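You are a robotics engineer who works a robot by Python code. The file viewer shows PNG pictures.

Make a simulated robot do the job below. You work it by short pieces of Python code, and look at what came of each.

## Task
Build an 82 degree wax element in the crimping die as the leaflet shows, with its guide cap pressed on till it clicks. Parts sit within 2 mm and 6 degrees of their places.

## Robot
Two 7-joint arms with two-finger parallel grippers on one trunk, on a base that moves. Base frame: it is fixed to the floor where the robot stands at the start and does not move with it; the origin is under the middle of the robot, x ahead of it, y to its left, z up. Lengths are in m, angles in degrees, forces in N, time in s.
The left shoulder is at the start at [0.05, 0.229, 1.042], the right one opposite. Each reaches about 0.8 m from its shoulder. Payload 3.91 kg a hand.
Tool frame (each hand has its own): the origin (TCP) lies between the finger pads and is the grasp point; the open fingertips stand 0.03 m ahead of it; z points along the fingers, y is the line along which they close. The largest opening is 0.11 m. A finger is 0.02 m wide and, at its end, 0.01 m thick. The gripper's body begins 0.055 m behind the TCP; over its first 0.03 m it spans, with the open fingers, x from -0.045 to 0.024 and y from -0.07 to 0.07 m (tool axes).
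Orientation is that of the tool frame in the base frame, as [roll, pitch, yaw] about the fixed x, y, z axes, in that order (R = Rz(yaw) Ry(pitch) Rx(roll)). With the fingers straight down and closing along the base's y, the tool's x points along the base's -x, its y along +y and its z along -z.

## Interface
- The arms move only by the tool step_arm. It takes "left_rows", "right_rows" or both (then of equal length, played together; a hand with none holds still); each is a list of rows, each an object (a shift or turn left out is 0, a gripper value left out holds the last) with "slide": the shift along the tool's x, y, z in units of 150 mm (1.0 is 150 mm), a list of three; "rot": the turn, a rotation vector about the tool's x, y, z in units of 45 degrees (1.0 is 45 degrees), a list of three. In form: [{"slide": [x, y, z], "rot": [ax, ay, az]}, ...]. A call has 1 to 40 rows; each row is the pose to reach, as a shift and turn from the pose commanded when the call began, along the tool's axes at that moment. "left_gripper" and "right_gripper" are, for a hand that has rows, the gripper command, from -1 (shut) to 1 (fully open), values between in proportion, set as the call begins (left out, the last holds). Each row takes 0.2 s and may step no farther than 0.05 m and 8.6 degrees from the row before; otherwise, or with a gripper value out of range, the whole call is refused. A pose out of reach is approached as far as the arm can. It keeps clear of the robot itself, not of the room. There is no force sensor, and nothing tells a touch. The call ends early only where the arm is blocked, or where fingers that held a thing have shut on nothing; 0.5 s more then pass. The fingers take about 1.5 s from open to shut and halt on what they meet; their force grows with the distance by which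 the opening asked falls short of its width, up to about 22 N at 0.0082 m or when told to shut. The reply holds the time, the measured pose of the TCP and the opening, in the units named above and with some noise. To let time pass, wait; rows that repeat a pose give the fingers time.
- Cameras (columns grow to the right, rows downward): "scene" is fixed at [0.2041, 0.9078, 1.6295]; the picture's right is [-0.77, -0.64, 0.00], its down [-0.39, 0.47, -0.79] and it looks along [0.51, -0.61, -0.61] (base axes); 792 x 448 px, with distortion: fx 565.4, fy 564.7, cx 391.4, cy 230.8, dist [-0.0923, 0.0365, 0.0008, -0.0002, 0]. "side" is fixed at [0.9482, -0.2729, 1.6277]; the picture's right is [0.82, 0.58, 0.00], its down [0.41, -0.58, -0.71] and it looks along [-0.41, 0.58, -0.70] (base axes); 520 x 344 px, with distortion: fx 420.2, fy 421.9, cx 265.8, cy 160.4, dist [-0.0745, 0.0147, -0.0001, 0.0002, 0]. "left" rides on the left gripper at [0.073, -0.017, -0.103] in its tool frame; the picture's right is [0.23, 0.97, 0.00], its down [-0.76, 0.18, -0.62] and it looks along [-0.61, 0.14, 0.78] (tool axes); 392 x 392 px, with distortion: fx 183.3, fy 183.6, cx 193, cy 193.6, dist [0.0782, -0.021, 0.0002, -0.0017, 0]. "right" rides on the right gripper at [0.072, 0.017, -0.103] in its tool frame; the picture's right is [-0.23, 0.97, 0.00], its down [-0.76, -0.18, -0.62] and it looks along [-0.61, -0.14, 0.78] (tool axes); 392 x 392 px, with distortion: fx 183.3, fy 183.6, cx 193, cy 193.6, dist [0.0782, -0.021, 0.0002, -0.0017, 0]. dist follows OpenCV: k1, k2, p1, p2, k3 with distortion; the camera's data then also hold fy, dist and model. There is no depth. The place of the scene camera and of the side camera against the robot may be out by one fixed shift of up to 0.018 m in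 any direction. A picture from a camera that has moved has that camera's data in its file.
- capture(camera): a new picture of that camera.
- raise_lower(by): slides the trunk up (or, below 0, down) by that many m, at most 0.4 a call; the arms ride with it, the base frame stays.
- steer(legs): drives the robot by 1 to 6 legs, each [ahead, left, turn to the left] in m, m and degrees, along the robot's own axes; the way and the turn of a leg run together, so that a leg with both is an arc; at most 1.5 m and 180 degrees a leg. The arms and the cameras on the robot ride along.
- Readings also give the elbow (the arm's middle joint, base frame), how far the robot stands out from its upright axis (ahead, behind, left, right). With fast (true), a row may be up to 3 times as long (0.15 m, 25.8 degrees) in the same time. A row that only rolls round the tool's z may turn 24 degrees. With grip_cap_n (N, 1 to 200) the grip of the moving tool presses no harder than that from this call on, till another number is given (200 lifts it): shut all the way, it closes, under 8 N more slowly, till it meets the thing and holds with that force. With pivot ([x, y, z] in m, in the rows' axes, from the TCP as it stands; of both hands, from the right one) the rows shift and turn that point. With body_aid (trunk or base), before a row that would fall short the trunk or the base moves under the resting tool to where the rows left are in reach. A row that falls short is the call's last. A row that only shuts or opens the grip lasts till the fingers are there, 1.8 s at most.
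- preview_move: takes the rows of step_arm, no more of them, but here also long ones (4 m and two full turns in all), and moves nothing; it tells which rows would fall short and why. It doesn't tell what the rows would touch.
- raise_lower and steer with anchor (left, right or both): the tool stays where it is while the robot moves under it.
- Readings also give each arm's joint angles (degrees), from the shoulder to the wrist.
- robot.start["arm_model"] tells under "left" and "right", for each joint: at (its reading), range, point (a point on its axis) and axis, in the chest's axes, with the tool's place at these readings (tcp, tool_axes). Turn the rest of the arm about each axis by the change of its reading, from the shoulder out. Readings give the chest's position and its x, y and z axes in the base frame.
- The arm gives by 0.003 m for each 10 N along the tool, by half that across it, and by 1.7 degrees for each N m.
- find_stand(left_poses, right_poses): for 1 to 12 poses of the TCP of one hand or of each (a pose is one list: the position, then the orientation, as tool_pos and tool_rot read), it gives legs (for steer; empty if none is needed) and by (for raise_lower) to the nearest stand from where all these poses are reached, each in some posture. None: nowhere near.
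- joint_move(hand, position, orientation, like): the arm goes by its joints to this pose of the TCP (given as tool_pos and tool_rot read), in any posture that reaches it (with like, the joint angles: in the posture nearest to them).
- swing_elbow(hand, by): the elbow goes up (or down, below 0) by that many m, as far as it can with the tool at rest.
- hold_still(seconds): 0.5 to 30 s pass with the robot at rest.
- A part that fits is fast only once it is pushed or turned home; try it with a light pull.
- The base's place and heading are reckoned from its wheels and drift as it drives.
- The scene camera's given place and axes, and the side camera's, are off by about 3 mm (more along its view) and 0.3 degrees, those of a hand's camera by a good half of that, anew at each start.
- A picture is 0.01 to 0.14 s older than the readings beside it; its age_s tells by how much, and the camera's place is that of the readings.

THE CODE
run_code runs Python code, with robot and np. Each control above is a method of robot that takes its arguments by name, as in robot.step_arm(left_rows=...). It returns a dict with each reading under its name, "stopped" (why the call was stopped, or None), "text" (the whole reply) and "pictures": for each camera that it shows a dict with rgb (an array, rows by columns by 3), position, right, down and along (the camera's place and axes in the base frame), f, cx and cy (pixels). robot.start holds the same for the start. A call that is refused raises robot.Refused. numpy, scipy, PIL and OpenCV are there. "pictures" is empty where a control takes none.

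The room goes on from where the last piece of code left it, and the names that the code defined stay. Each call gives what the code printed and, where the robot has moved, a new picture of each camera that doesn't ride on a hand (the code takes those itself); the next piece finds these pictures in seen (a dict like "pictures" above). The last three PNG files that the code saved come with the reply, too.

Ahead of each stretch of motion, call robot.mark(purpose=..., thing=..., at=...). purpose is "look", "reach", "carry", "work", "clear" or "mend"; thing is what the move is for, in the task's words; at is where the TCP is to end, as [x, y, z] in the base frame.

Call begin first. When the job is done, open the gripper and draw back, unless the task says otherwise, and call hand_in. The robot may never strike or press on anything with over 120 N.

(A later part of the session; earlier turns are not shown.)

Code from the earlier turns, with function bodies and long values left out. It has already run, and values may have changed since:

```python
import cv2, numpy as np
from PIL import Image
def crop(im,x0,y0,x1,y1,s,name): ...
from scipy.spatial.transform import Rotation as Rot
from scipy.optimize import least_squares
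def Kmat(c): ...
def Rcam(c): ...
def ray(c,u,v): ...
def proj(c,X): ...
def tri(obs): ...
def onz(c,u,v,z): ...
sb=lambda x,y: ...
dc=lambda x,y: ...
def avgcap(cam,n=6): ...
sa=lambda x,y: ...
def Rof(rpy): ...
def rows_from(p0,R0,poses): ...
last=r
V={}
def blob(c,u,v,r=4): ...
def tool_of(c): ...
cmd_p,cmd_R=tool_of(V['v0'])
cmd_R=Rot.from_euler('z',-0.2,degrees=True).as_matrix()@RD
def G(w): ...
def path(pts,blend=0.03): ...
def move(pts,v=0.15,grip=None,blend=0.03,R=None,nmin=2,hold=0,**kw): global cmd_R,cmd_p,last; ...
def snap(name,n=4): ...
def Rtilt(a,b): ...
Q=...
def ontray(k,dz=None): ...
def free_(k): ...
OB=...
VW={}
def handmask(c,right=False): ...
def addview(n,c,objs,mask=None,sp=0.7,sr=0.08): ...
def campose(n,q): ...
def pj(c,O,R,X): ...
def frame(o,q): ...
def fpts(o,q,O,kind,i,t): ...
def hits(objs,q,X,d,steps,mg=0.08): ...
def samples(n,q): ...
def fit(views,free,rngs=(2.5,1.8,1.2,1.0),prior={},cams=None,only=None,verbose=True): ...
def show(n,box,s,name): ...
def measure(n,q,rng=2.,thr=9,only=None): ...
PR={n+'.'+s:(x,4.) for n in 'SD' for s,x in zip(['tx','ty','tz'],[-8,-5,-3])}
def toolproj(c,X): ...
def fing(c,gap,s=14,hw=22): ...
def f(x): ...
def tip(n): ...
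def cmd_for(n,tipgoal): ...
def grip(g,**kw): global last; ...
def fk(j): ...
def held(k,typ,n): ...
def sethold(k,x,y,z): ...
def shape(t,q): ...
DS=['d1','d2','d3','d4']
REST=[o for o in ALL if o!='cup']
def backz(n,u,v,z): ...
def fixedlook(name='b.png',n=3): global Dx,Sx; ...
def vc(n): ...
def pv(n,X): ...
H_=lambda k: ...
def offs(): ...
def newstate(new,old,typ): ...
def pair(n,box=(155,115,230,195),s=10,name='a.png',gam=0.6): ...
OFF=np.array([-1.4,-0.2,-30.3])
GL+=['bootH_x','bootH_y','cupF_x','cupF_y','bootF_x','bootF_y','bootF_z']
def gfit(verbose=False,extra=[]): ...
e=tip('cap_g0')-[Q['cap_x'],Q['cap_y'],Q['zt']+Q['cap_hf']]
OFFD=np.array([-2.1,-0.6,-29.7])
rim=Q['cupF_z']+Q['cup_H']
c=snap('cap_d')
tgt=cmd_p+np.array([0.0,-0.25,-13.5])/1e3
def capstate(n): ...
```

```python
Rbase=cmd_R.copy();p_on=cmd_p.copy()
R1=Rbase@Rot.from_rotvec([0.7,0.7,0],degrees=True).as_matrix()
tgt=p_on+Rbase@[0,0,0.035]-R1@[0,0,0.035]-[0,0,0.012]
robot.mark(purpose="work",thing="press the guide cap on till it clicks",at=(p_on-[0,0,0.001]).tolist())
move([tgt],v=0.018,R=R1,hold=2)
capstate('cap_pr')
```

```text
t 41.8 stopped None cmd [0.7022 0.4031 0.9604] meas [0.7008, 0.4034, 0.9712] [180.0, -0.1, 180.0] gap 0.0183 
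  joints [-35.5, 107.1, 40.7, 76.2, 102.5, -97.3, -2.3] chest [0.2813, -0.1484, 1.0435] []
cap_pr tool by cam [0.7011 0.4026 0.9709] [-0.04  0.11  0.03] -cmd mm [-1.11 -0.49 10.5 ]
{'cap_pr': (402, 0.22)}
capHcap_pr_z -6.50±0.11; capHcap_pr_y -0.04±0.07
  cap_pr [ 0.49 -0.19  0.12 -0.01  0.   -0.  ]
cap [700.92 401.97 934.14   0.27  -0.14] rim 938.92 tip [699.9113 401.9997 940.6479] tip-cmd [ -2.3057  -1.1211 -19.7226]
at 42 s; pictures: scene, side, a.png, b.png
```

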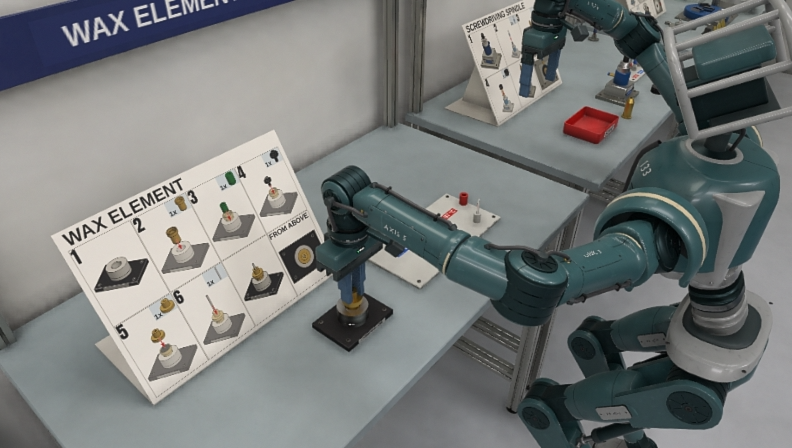

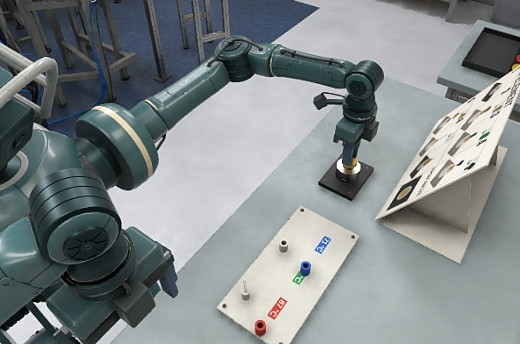

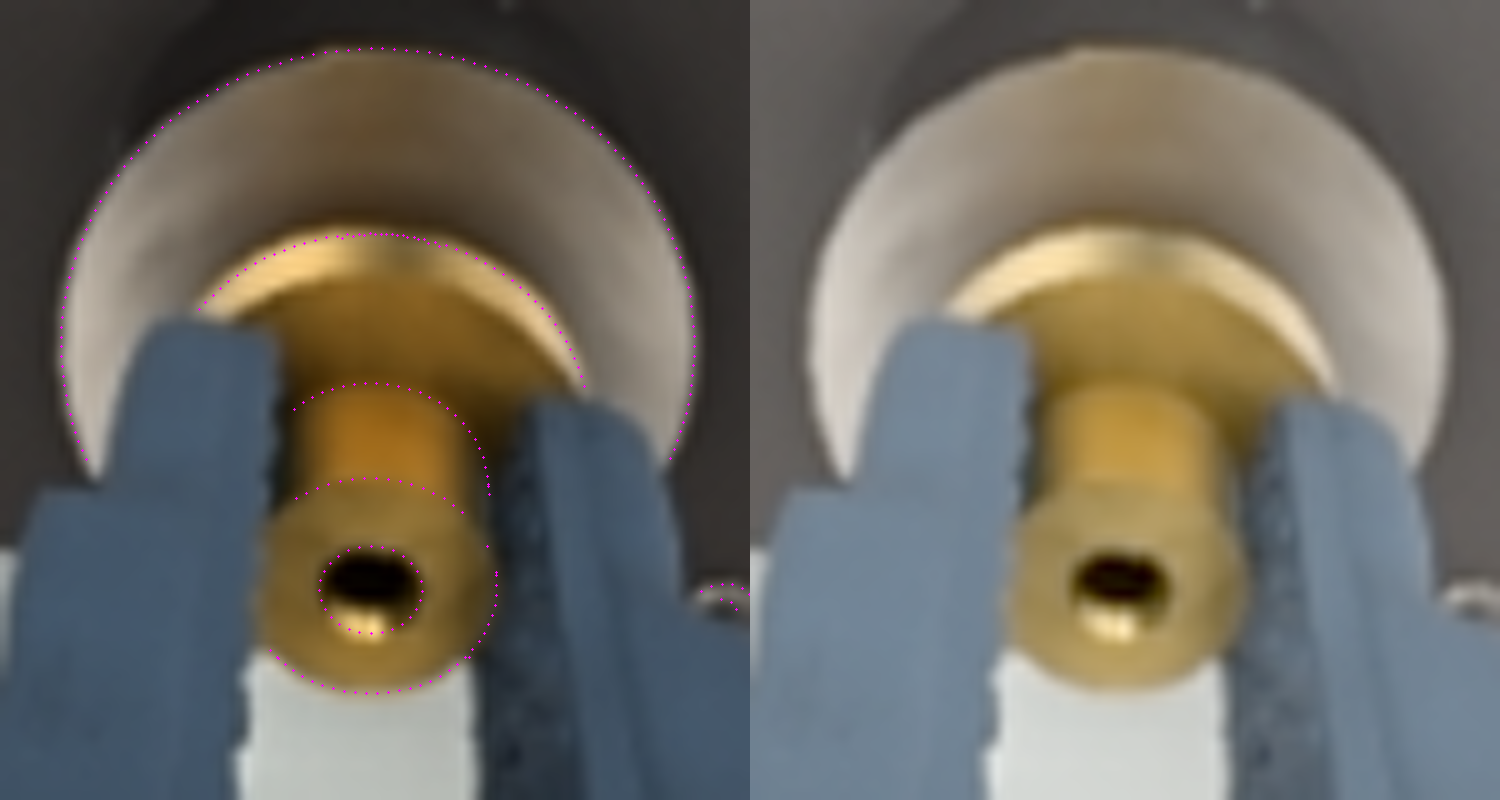

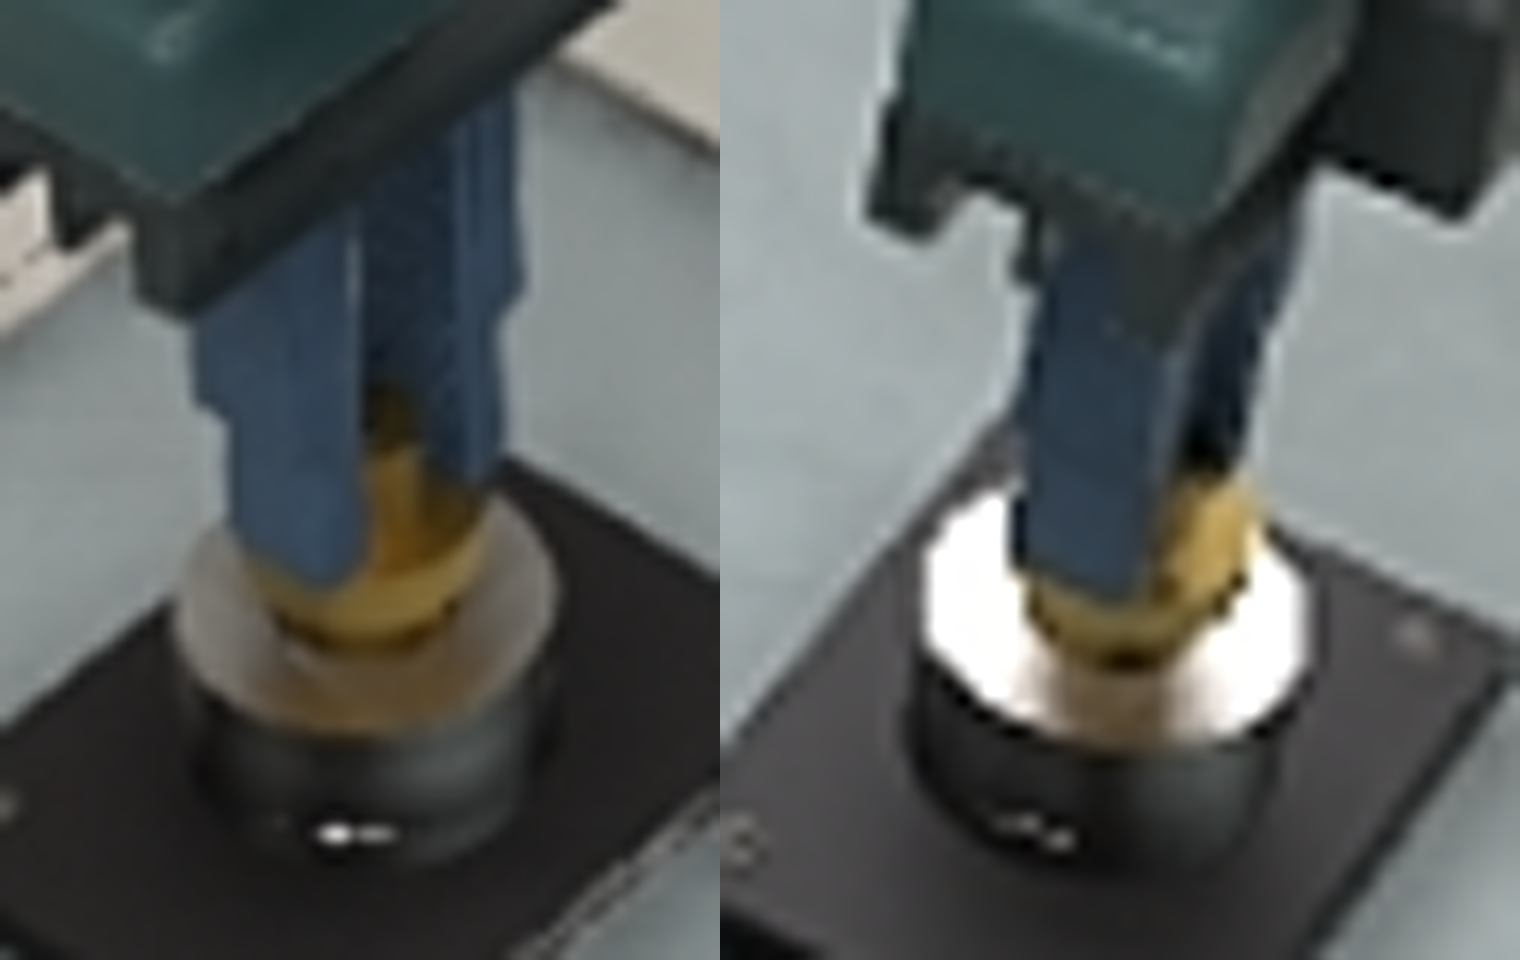

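```python
tgt=np.array([p_on[0],p_on[1]-0.0001,0.9765])
robot.mark(purpose="work",thing="light pull to check the guide cap",at=tgt.tolist())
move([tgt],v=0.025,R=Rbase)
capstate('cap_pull')
ims=[np.vstack([cv2.resize(V[n]['S']['rgb'][280:322,332:374],None,fx=12,fy=12,interpolation=cv2.INTER_CUBIC),cv2.resize(V[n]['D']['rgb'][146:182,331:367],None,fx=14,fy=14,interpolation=cv2.INTER_CUBIC)]) for n in('cap_on','cap_pr','cap_pull')]
Image.fromarray(np.hstack(ims)).save('b.png')
VW['cap_pull']['objs'].append('cupF');pair('cap_pull');VW['cap_pull']['objs'].remove('cupF')
```

```text
t 43.4 stopped None cmd [0.7018 0.4026 0.9765] meas [0.7005, 0.4041, 0.9771] [-179.9, -0.2, -180.0] gap 0.0182 
  joints [-34.7, 107.4, 40.7, 75.9, 102.8, -98.3, -2.3] chest [0.2821, -0.1478, 1.0415] []
cap_pull tool by cam [0.7011 0.4025 0.9766] [0.1  0.3  0.06] -cmd mm [-0.72 -0.05  0.09]
{'cap_pull': (407, 0.19)}
capHcap_pull_z -6.41±0.11; capHcap_pull_y -0.09±0.07
  cap_pull [ 0.32 -0.03 -0.27  0.   -0.    0.  ]
cap [700.59 401.93 939.58   0.46  -0.01] rim 938.92 tip [699.6081 402.0185 945.9952] tip-cmd [ -2.1798  -0.5761 -30.5048]
at 43 s; pictures: scene, side, b.png, a.png
```

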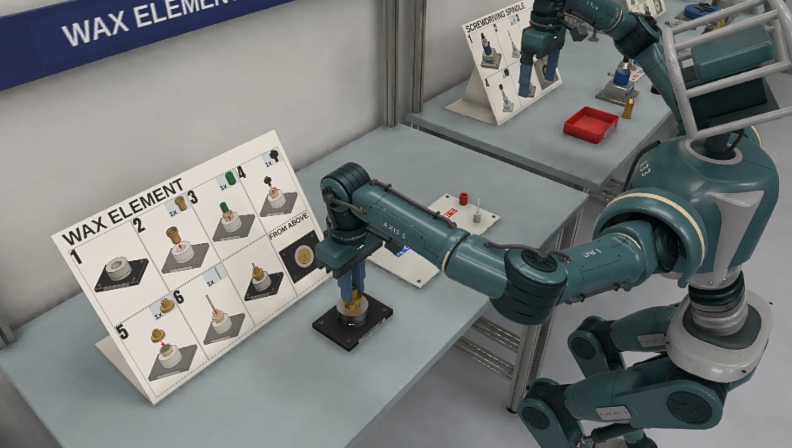

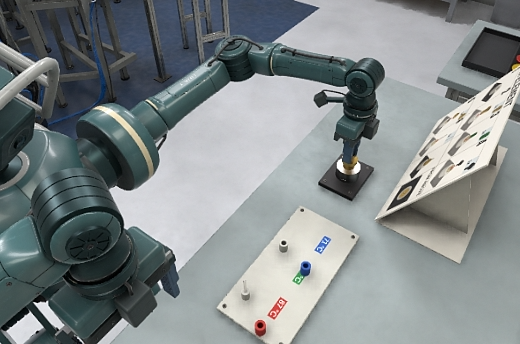

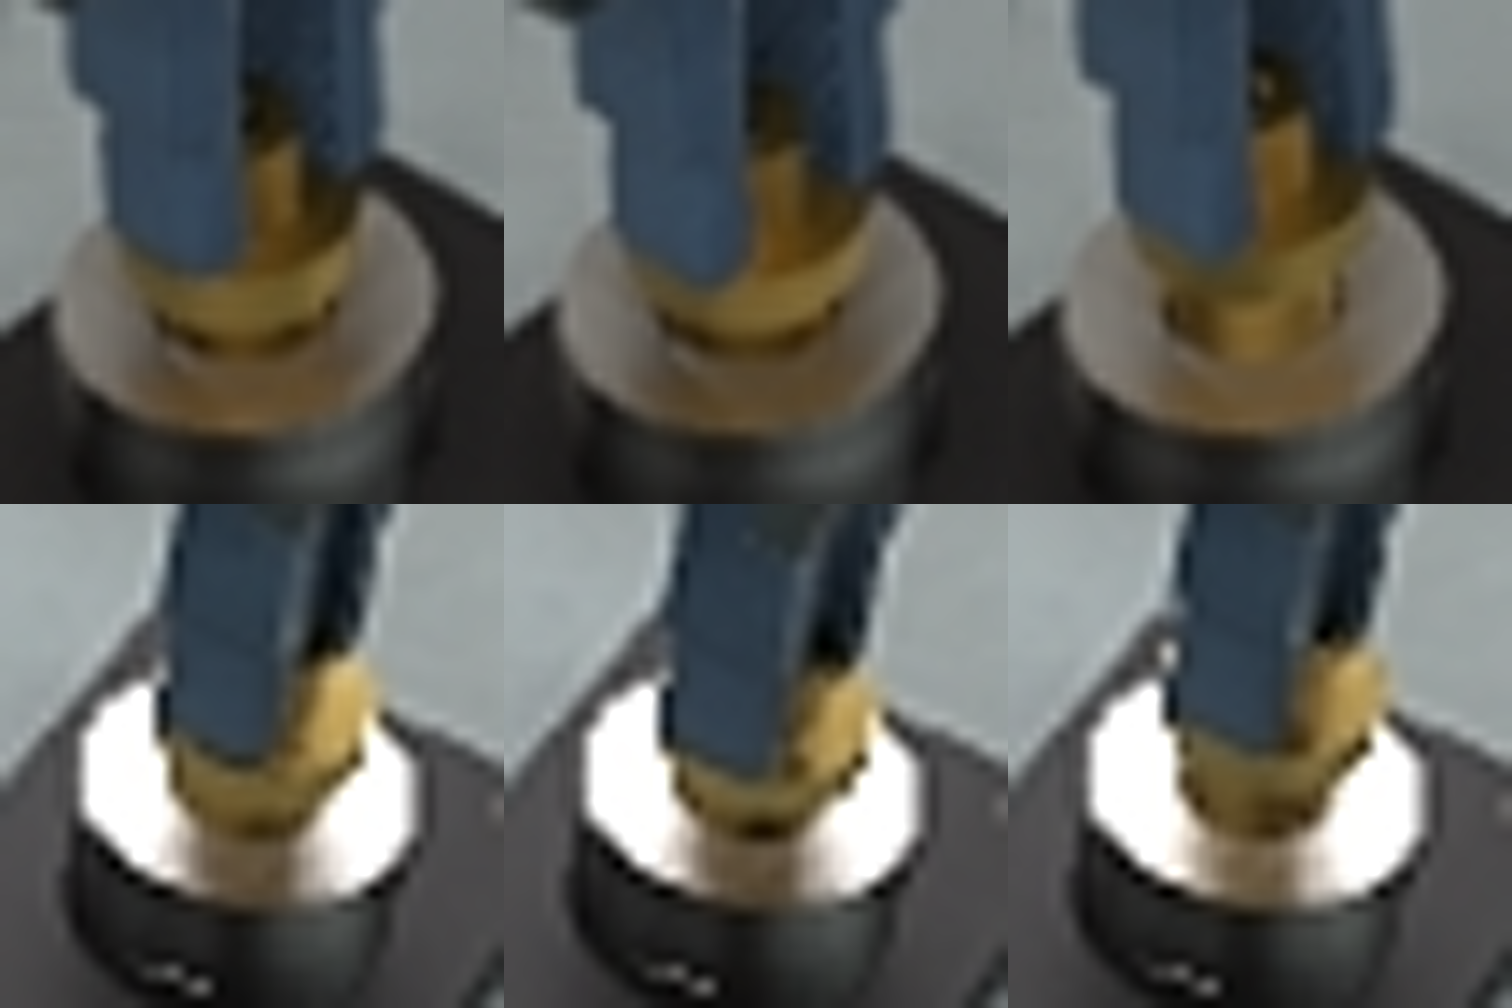

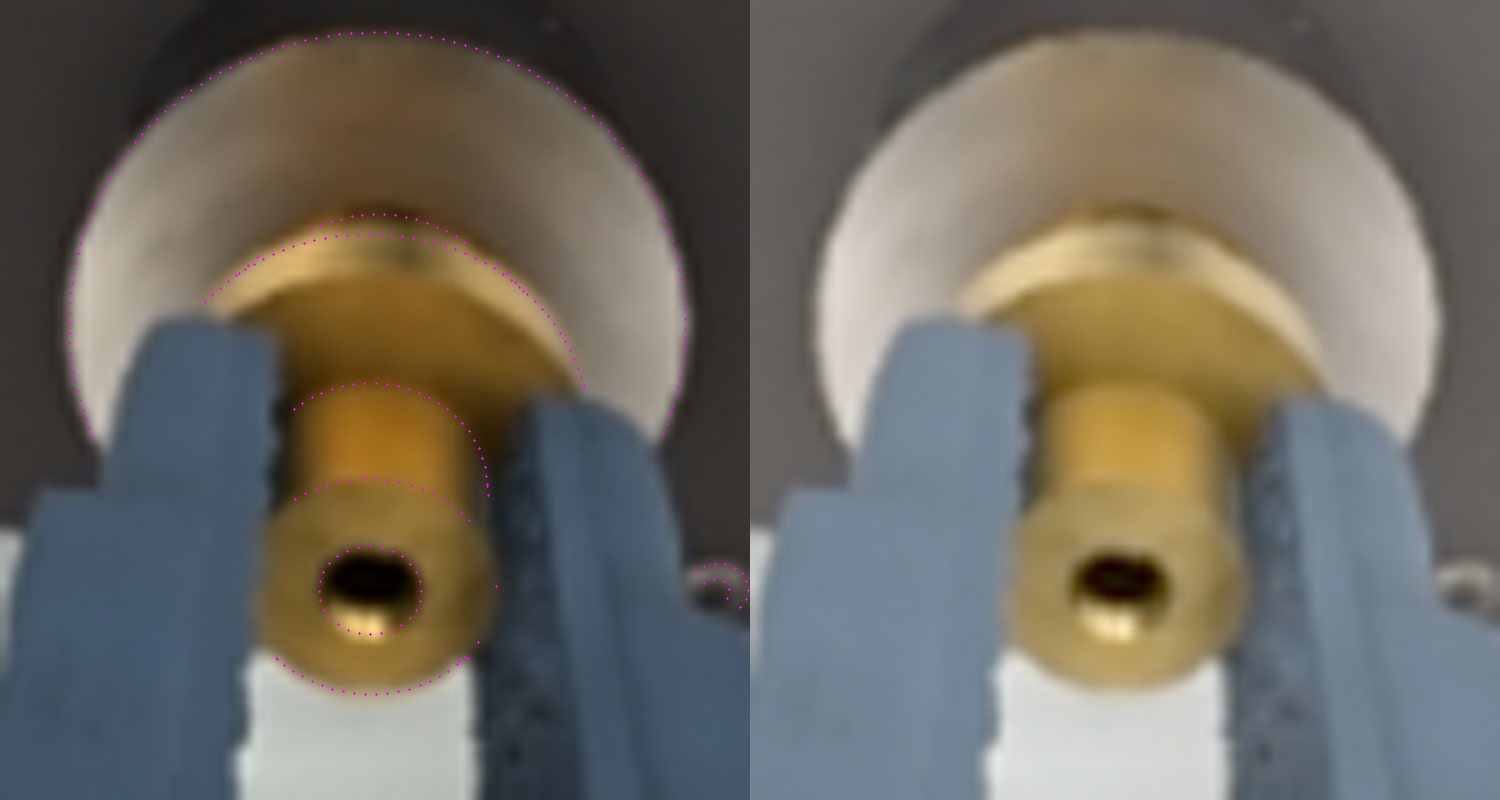

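```python
addview('S_2',V['cap_pull']['S'],['die','cupF','capHcap_pull@cap_pull'])
def enh(c,box,s,g=1.6):
    x0,y0,x1,y1=box;return cv2.resize(np.clip(c['img'][y0:y1,x0:x1]*g,0,255).astype(np.uint8),None,fx=s,fy=s,interpolation=cv2.INTER_LANCZOS4)
box=(338,288,368,316)
Image.fromarray(np.hstack([enh(VW['S_1']['c'],box,17),enh(V['cap_pull']['S'],box,17),show('S_2',box,17,None)])).save('a.png');del VW['S_2']
ims=[]
for n,s,h in [('S',14,18),('D',14,18),('R',12,21),('v0',14,18),('cup_h',12,21),('cup_g0',8,31)]:
    u,v=pv(n,[Q['ps_x'],Q['ps_y'],Q['zt']+36])[0].round().astype(int);x0,y0=u-h,v-h
    im=VW[n]['c']['img'][y0:y0+2*h,x0:x0+2*h];g=im.mean(2);lo,hi=np.percentile(g,[3,99.8]);lo=max(lo,hi-130)
    ims.append(cv2.resize(np.clip((im-lo)/(hi-lo)*255,0,255).astype(np.uint8),(504,504),interpolation=cv2.INTER_CUBIC));print(n,x0,y0,504/(2*h))
Image.fromarray(np.vstack([np.hstack(ims[:3]),np.hstack(ims[3:])])).save('b.png')
```

```text
S 460 189 14.0
D 227 269 14.0
R 307 39 12.0
v0 119 119 14.0
cup_h 164 61 12.0
cup_g0 146 65 8.129032258064516
at 43 s; pictures: a.png, b.png
```

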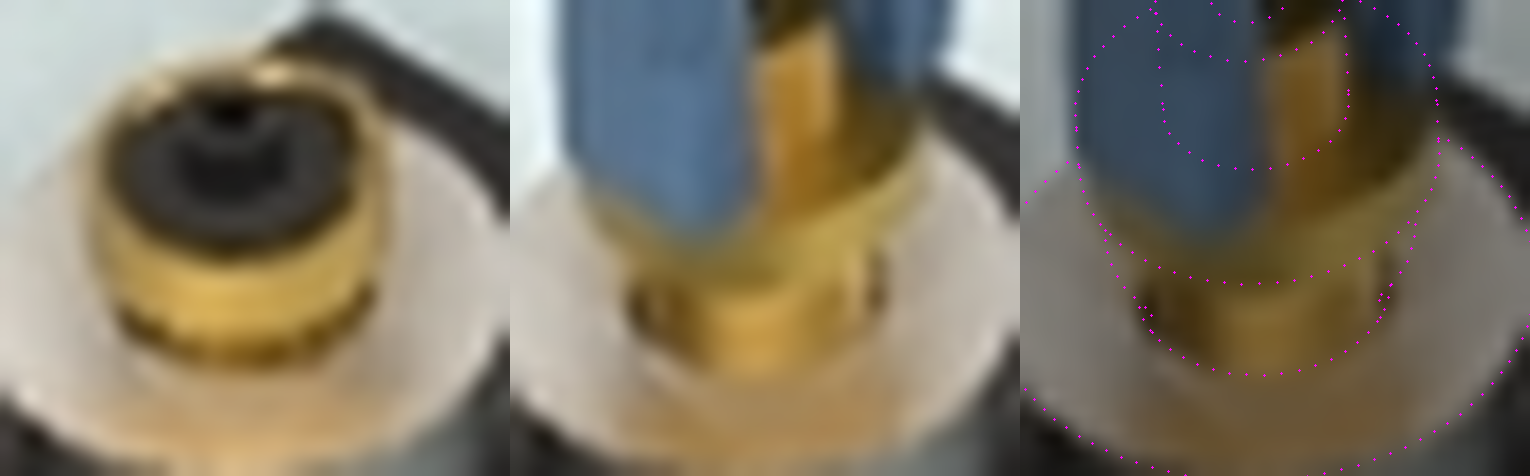

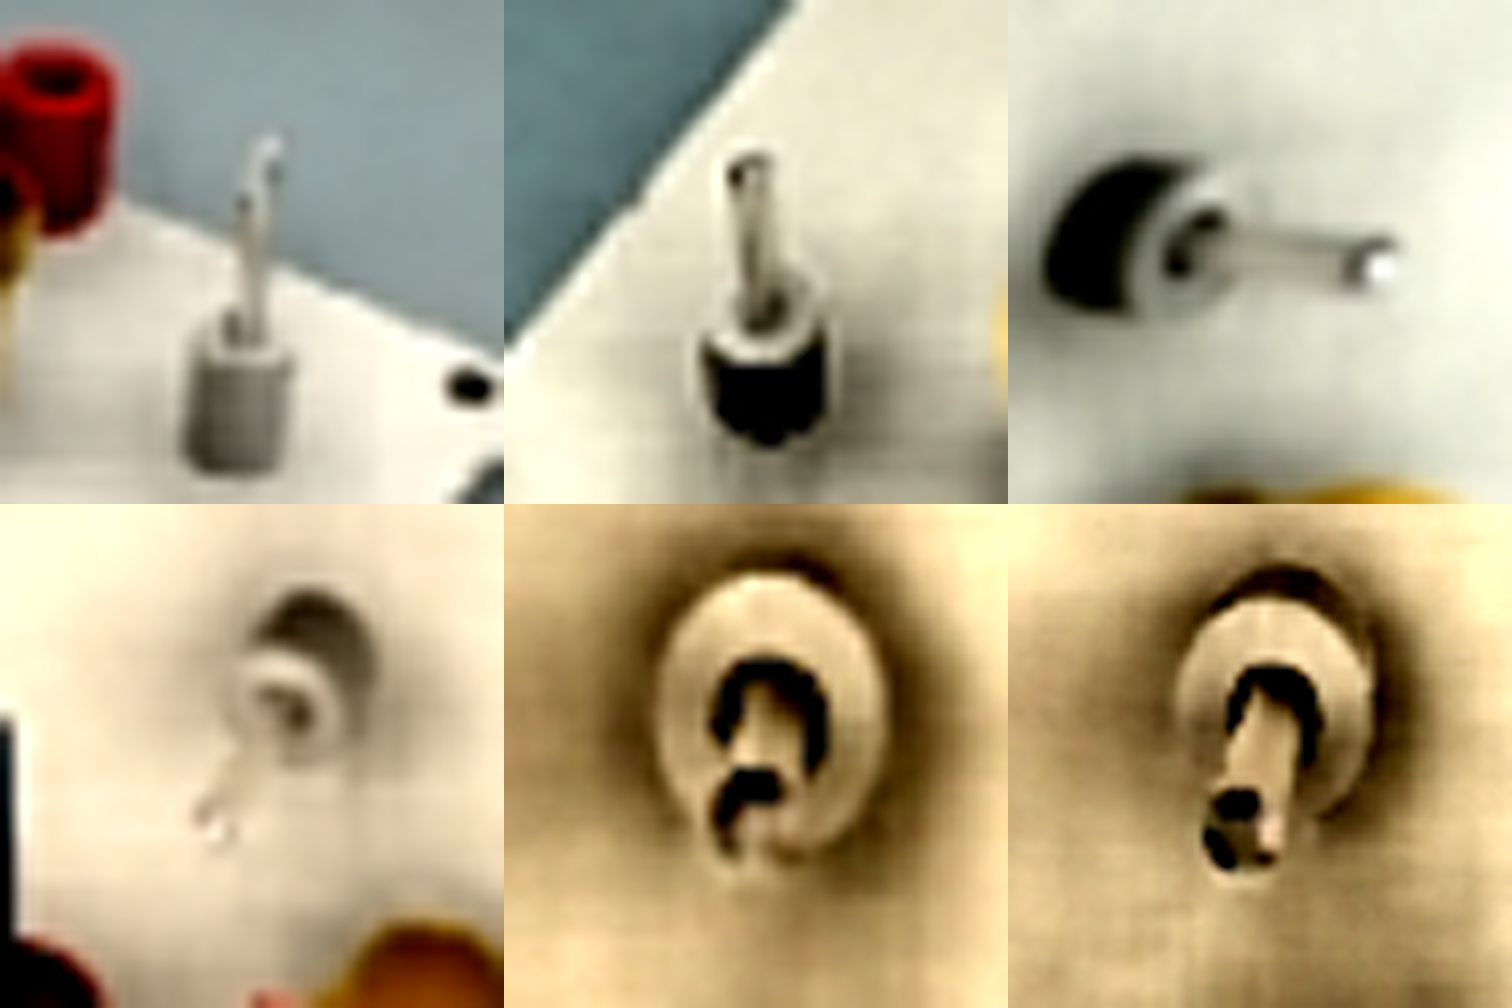

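```python
tgt=np.array([cmd_p[0],cmd_p[1],0.9693])
robot.mark(purpose="work",thing="seat the capped element in the die",at=tgt.tolist())
move([tgt],v=0.02)
robot.mark(purpose="clear",thing="guide cap",at=tgt.tolist())
grip(G(0.030))
c=snap('cap_rel',6);newstate('capF','cupF','cap');Q['capF_z']=934.3
addview('cap_rel',c,REST+DS+['capF'],handmask(c))
fit(['cap_rel'],[],rngs=(3,2,1.5),only=['die','h1','h2']);fit(['cap_rel'],['capF_x','capF_y'],rngs=(1.5,1.2,1));print(tip('cap_rel')-cmd_p*1e3)
pair('cap_rel');fixedlook()
po=[('S',460,189,14,266,157),('D',227,269,14,244,175),('R',307,39,12,364,262),('v0',119,119,14,217,318),('cup_h',164,61,12,253,318),('cup_g0',146,65,8.129,237,328)]
s=least_squares(lambda X:np.concatenate([pv(n,X)[0]-[x0+(u+.5)/k-.5,y0+(v+.5)/k-.5] for n,x0,y0,k,u,v in po]),[690,13,945.]);print('pin top',s.x,s.fun.round(2),'stand',Q['ps_x'],Q['ps_y'],Q['zt'],Q['ps_H'])
PT=s.x
```

```text
t 44.3 stopped None cmd [0.7018 0.4026 0.9693] meas [0.702, 0.4027, 0.9712] [179.9, -0.3, 180.0] gap 0.0182 
  joints [-35.1, 107.2, 40.4, 76.3, 102.7, -97.5, -2.1] chest [0.2819, -0.1479, 1.0415] []
t 44.8 None gap 0.0305 [0.702, 0.4027, 0.9711]
cap_rel tool by cam [0.7024 0.4027 0.9696] [ 0.27  0.01 -0.03] -cmd mm [0.58 0.07 0.31]
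{'cap_rel': (131, 0.13)}

  cap_rel [-0.62 -0.1   1.2  -0.03  0.02 -0.04]
{'cap_rel': (433, 0.23)}
capF_x 700.45±0.08; capF_y 402.21±0.08
  cap_rel [-0.61  0.01  0.88 -0.06 -0.   -0.04]
[ -1.6377  -0.686  -29.1573]
pin top [690.8764  13.2166 946.1684] [-0.1  -0.61  0.35 -0.23 -0.47  0.23  0.04  0.2   0.05 -0.14  0.17 -0.15] stand 690.7991801808428 13.006621627271137 889.1101941388035 21.281799817530068
at 45 s; pictures: scene, side, a.png, b.png
```

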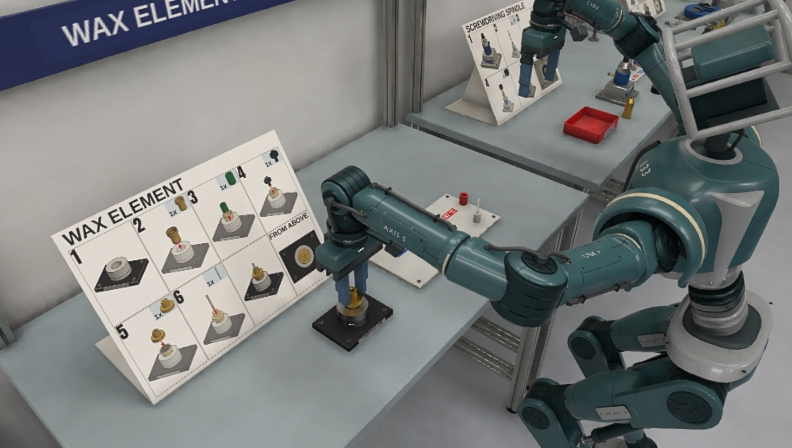

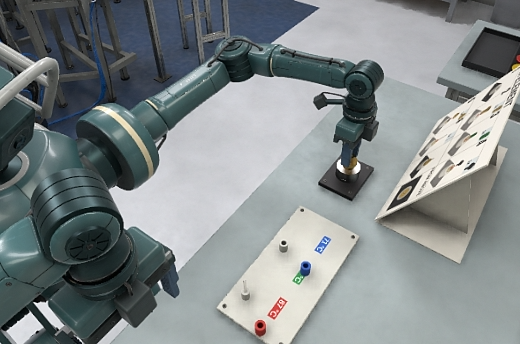

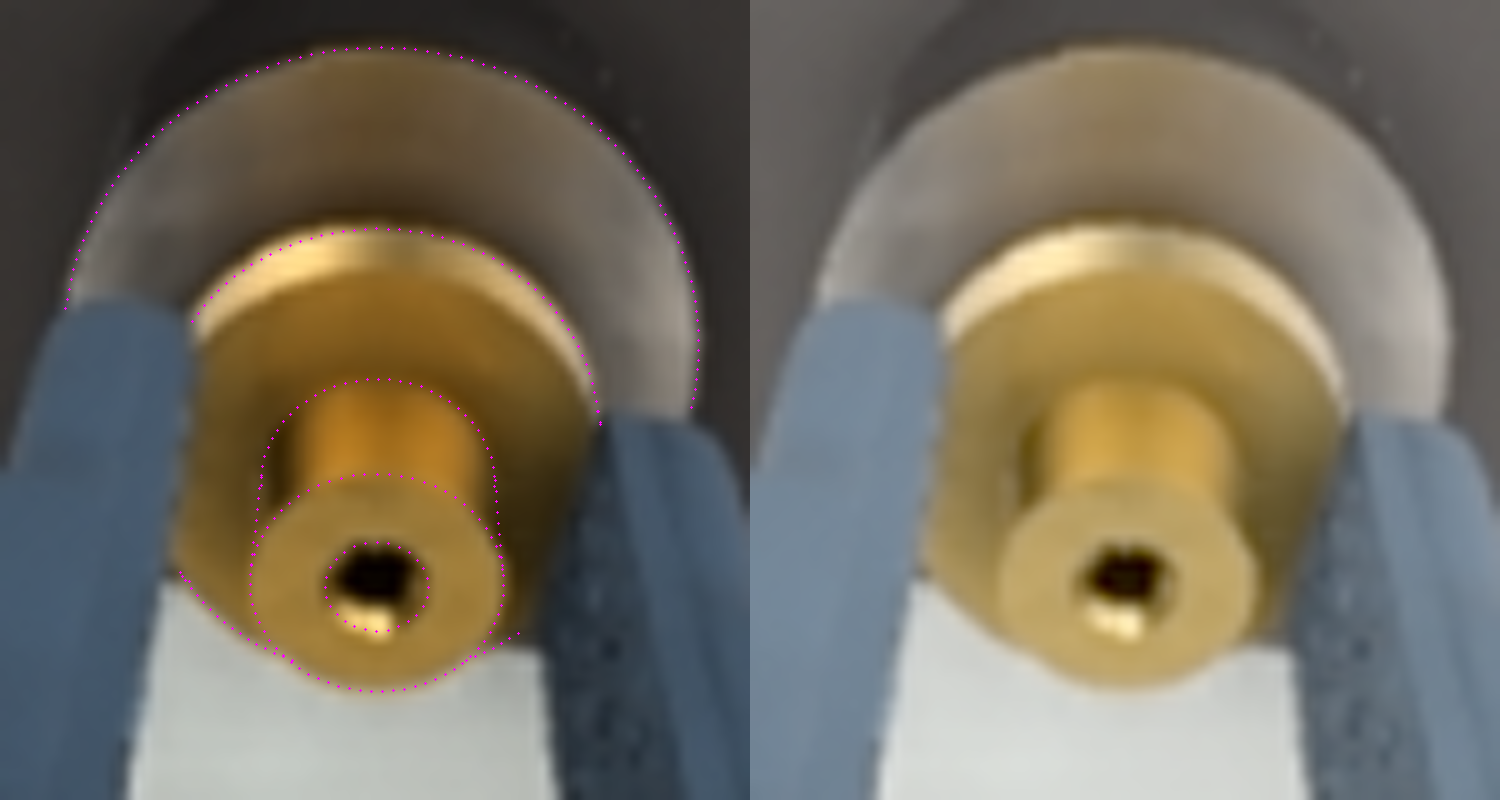

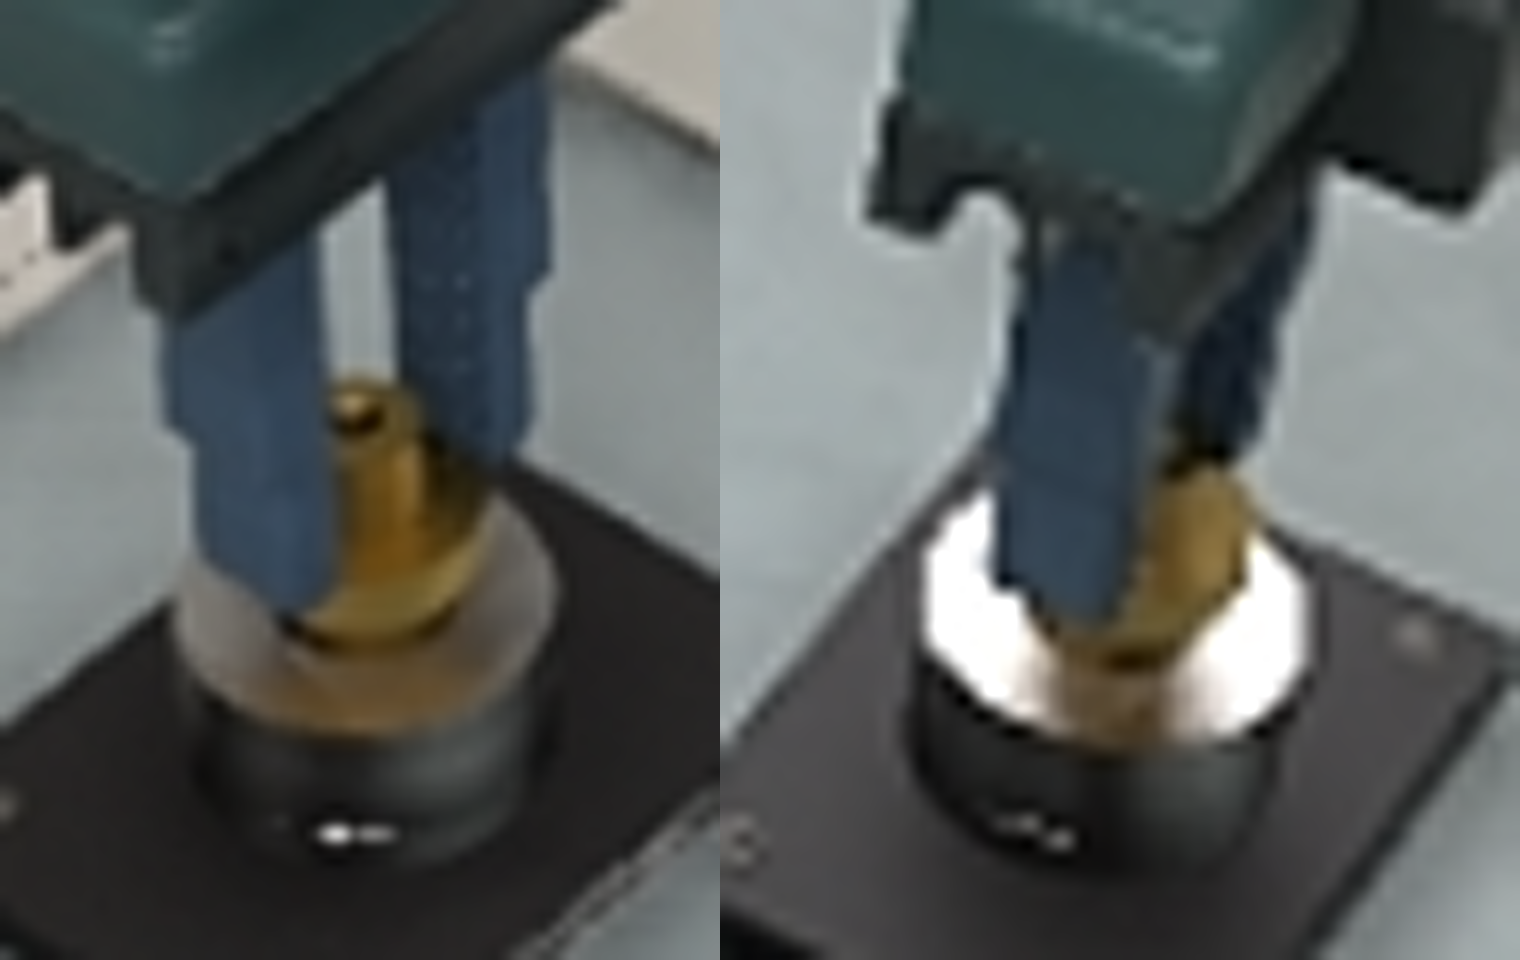

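```python
Q['pin_x'],Q['pin_y']=PT[:2];Q['pin_L']=58.
OFF=np.array([-1.2,-0.5,-30.4])
tgt=(np.array([690.85,13.15+0.2,935.5])-OFF)/1e3
robot.mark(purpose="reach",thing="steel piston",at=tgt.tolist())
move([[*cmd_p[:2],1.025],[*tgt[:2],1.02],tgt],v=0.22,blend=[(0.03,0.04),(0.05,0.03)],hold=1)
c=snap('pin_g0',6);addview('pin_g0',c,REST,handmask(c))
fit(['pin_g0'],[],rngs=(3,2,1.5,1));fixedlook()
addview('S_3',Sx,['die','capF']);addview('D_3',Dx,['die','capF'])
print('tip',tip('pin_g0'),'off',tip('pin_g0')-cmd_p*1e3)
pair('pin_g0',gam=1.5)
Rx=avgcap('right',6);addview('R_1',Rx,['ps','red','blue','h3','h4','pin'],handmask(Rx,True));show('R_1',(272,10,392,140),8,'c.png');
```

```text
t 48.5 stopped None cmd [0.6921 0.0138 0.9659] meas [0.6922, 0.0157, 0.9663] [-180.0, -0.1, 180.0] gap 0.0304 
  joints [-46.2, 141.8, 57.3, 110.2, 120.8, -77.5, 58.8] chest [0.2821, -0.1479, 1.0413] []
pin_g0 tool by cam [0.6921 0.0146 0.9664] [ 0.1   0.01 -0.08] -cmd mm [0.1  0.77 0.45]
{'pin_g0': (298, 0.19)}

  pin_g0 [ 0.4  -0.14 -0.48 -0.01  0.01 -0.06]
tip [690.9213  13.8797 935.5211] off [ -1.1287   0.0297 -30.3789]
at 49 s; pictures: scene, side, b.png, a.png, c.png
```

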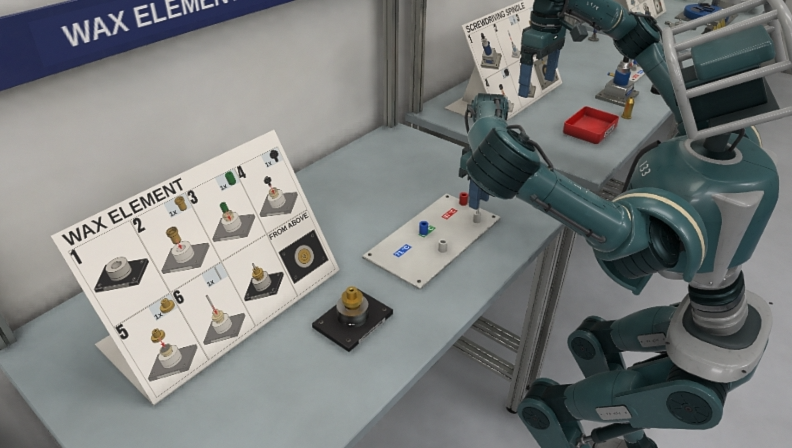

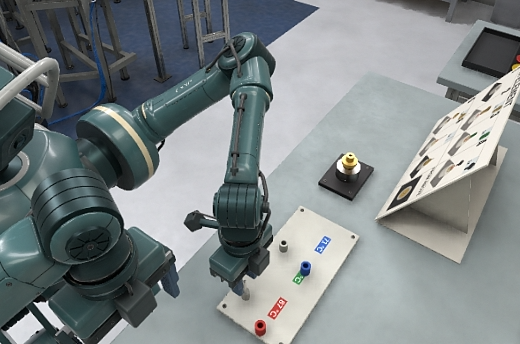

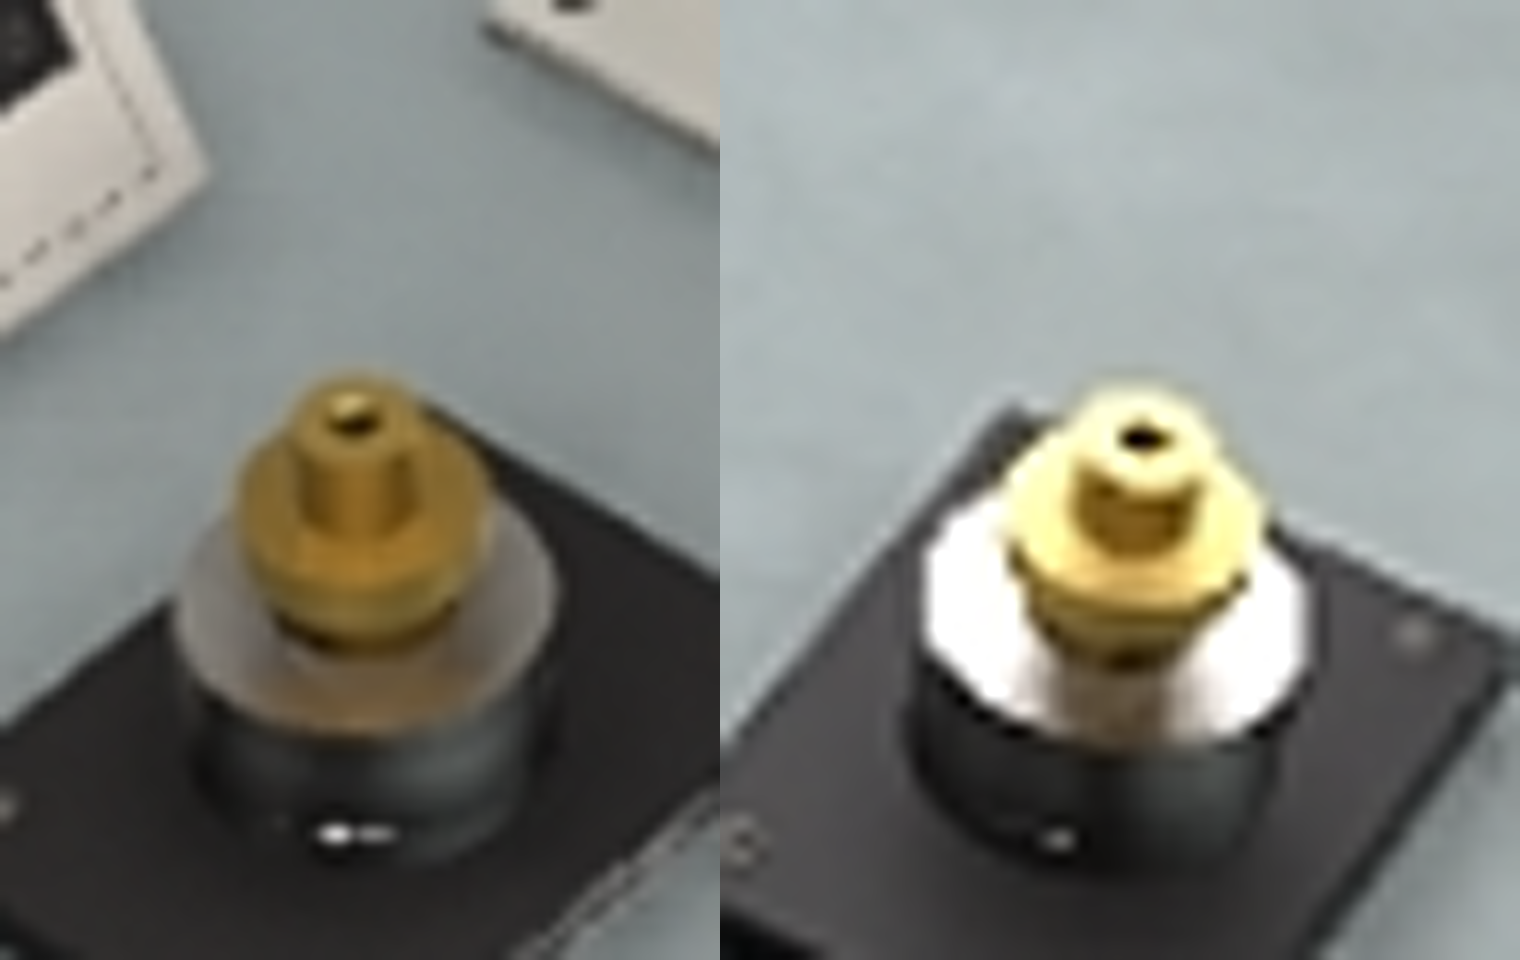

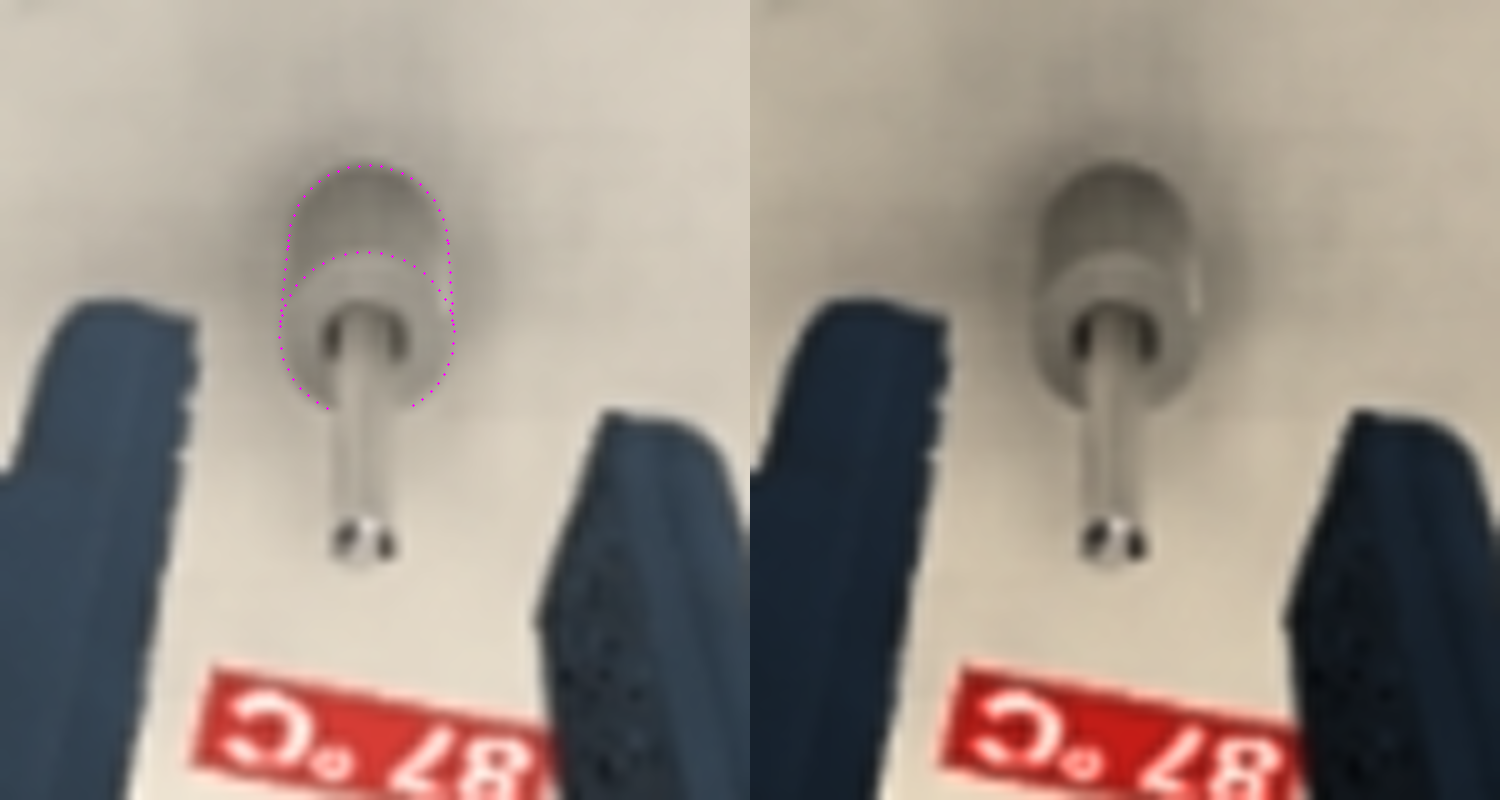

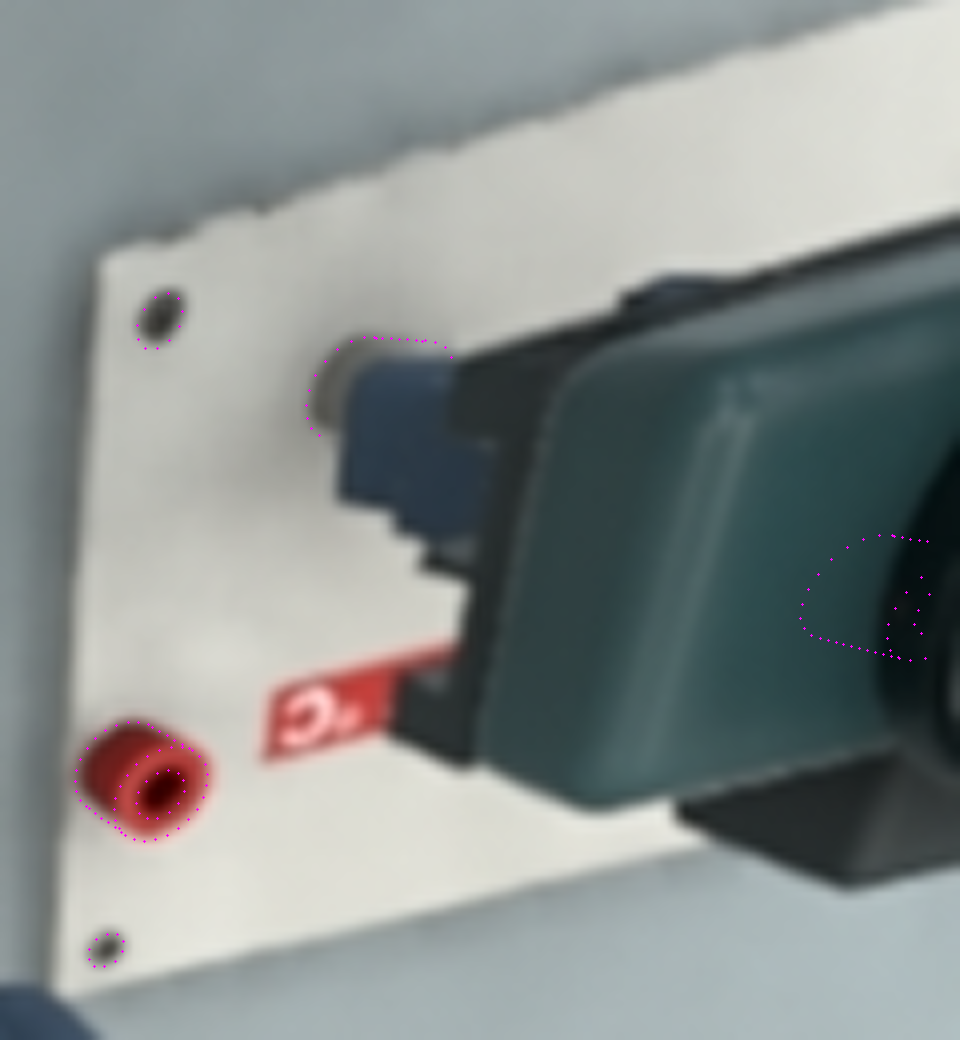

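```python
del VW['R_1']
grip(-1,grip_cap_n=15)
c=snap('pin_g1',6);addview('pin_g1',c,REST,handmask(c),sp=2)
fit(['pin_g1'],[],rngs=(2,1.5,1));print(tip('pin_g1'))
box=(172,126,212,182)
Image.fromarray(np.hstack([enh(V['pin_g0'],box,18,1.1),enh(c,box,18,1.1)])).save('a.png')
GL+=['capH_x','capH_y','capF_x','capF_y','capF_z'];gfit();print(H_('capF'),H_('die'),H_('bootF'),Q['cap_H'],tip('pin_g0'),tip('pin_g1'),Q['ps_x'],Q['ps_y'],Q['zt'])
po2=po+[('pin_g0',155,115,10,364,541)]
s=least_squares(lambda X:np.concatenate([pv(n,X)[0]-[x0+(u+.5)/k-.5,y0+(v+.5)/k-.5] for n,x0,y0,k,u,v in po2]),[690,13,945.]);print('pin top',s.x,s.fun.round(2));PT=s.x
offs()
```

```text
t 50.1 None gap 0.0039 [0.6918, 0.0155, 0.9663]
pin_g1 tool by cam [0.6917 0.0144 0.9664] [ 0.13 -0.01 -0.09] -cmd mm [-0.36  0.54  0.47]
{'pin_g1': (398, 0.22)}

  pin_g1 [ 0.5  -0.07 -1.07 -0.    0.02 -0.04]
[690.541  13.747 934.946]
[700.1738 402.3194 934.7117] [700.449  402.6347 921.727 ] [701.3523 402.4777 933.1022] 22.45994038410214 [690.7838  13.7332 935.5294] [690.4113  13.5999 934.9406] 690.7472072760386 12.867843515640596 888.9038723805253
pin top [690.83    13.0489 946.0738] [-0.09 -0.65  0.34 -0.21 -0.48  0.24 -0.02  0.2   0.   -0.14  0.13 -0.14
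  0.17 -0.05]
cup_h [ -0.42  -1.36 -29.79]
cup_g0 [ -1.63  -0.49 -30.49]
cup_g1 [ -1.59  -0.5  -30.48]
cup_d [ -1.24   0.21 -28.51]
cup_in [ -1.83  -0.63 -25.18]
cup_rel [ -2.04  -0.96 -30.56]
pel_g0 [ -1.92   0.25 -30.1 ]
pel_g1 [ -2.06   0.04 -30.22]
pel_d [ -2.8   -0.69 -30.56]
pel_in [ -2.11   0.37 -29.06]
pel_rel [ -1.69  -0.09 -29.72]
boot_g0 [ -1.47  -0.   -30.55]
boot_g1 [ -1.52  -0.07 -30.43]
boot_d [ -2.69  -0.23 -29.2 ]
boot_in [ -2.01  -0.21 -29.8 ]
boot_rel [ -1.91  -0.49 -30.25]
cap_g0 [ -2.57  -0.07 -29.96]
cap_g1 [ -2.53  -0.09 -30.24]
cap_d [ -2.26  -0.04 -29.9 ]
cap_on [ -2.27   0.34 -28.6 ]
cap_pr [ -2.39  -0.93 -19.81]
cap_pull [ -2.26  -0.39 -30.59]
cap_rel [ -1.79  -0.51 -28.96]
pin_g0 [ -1.27  -0.12 -30.37]
pin_g1 [ -1.64  -0.25 -30.96]
at 50 s; pictures: scene, side, a.png
```

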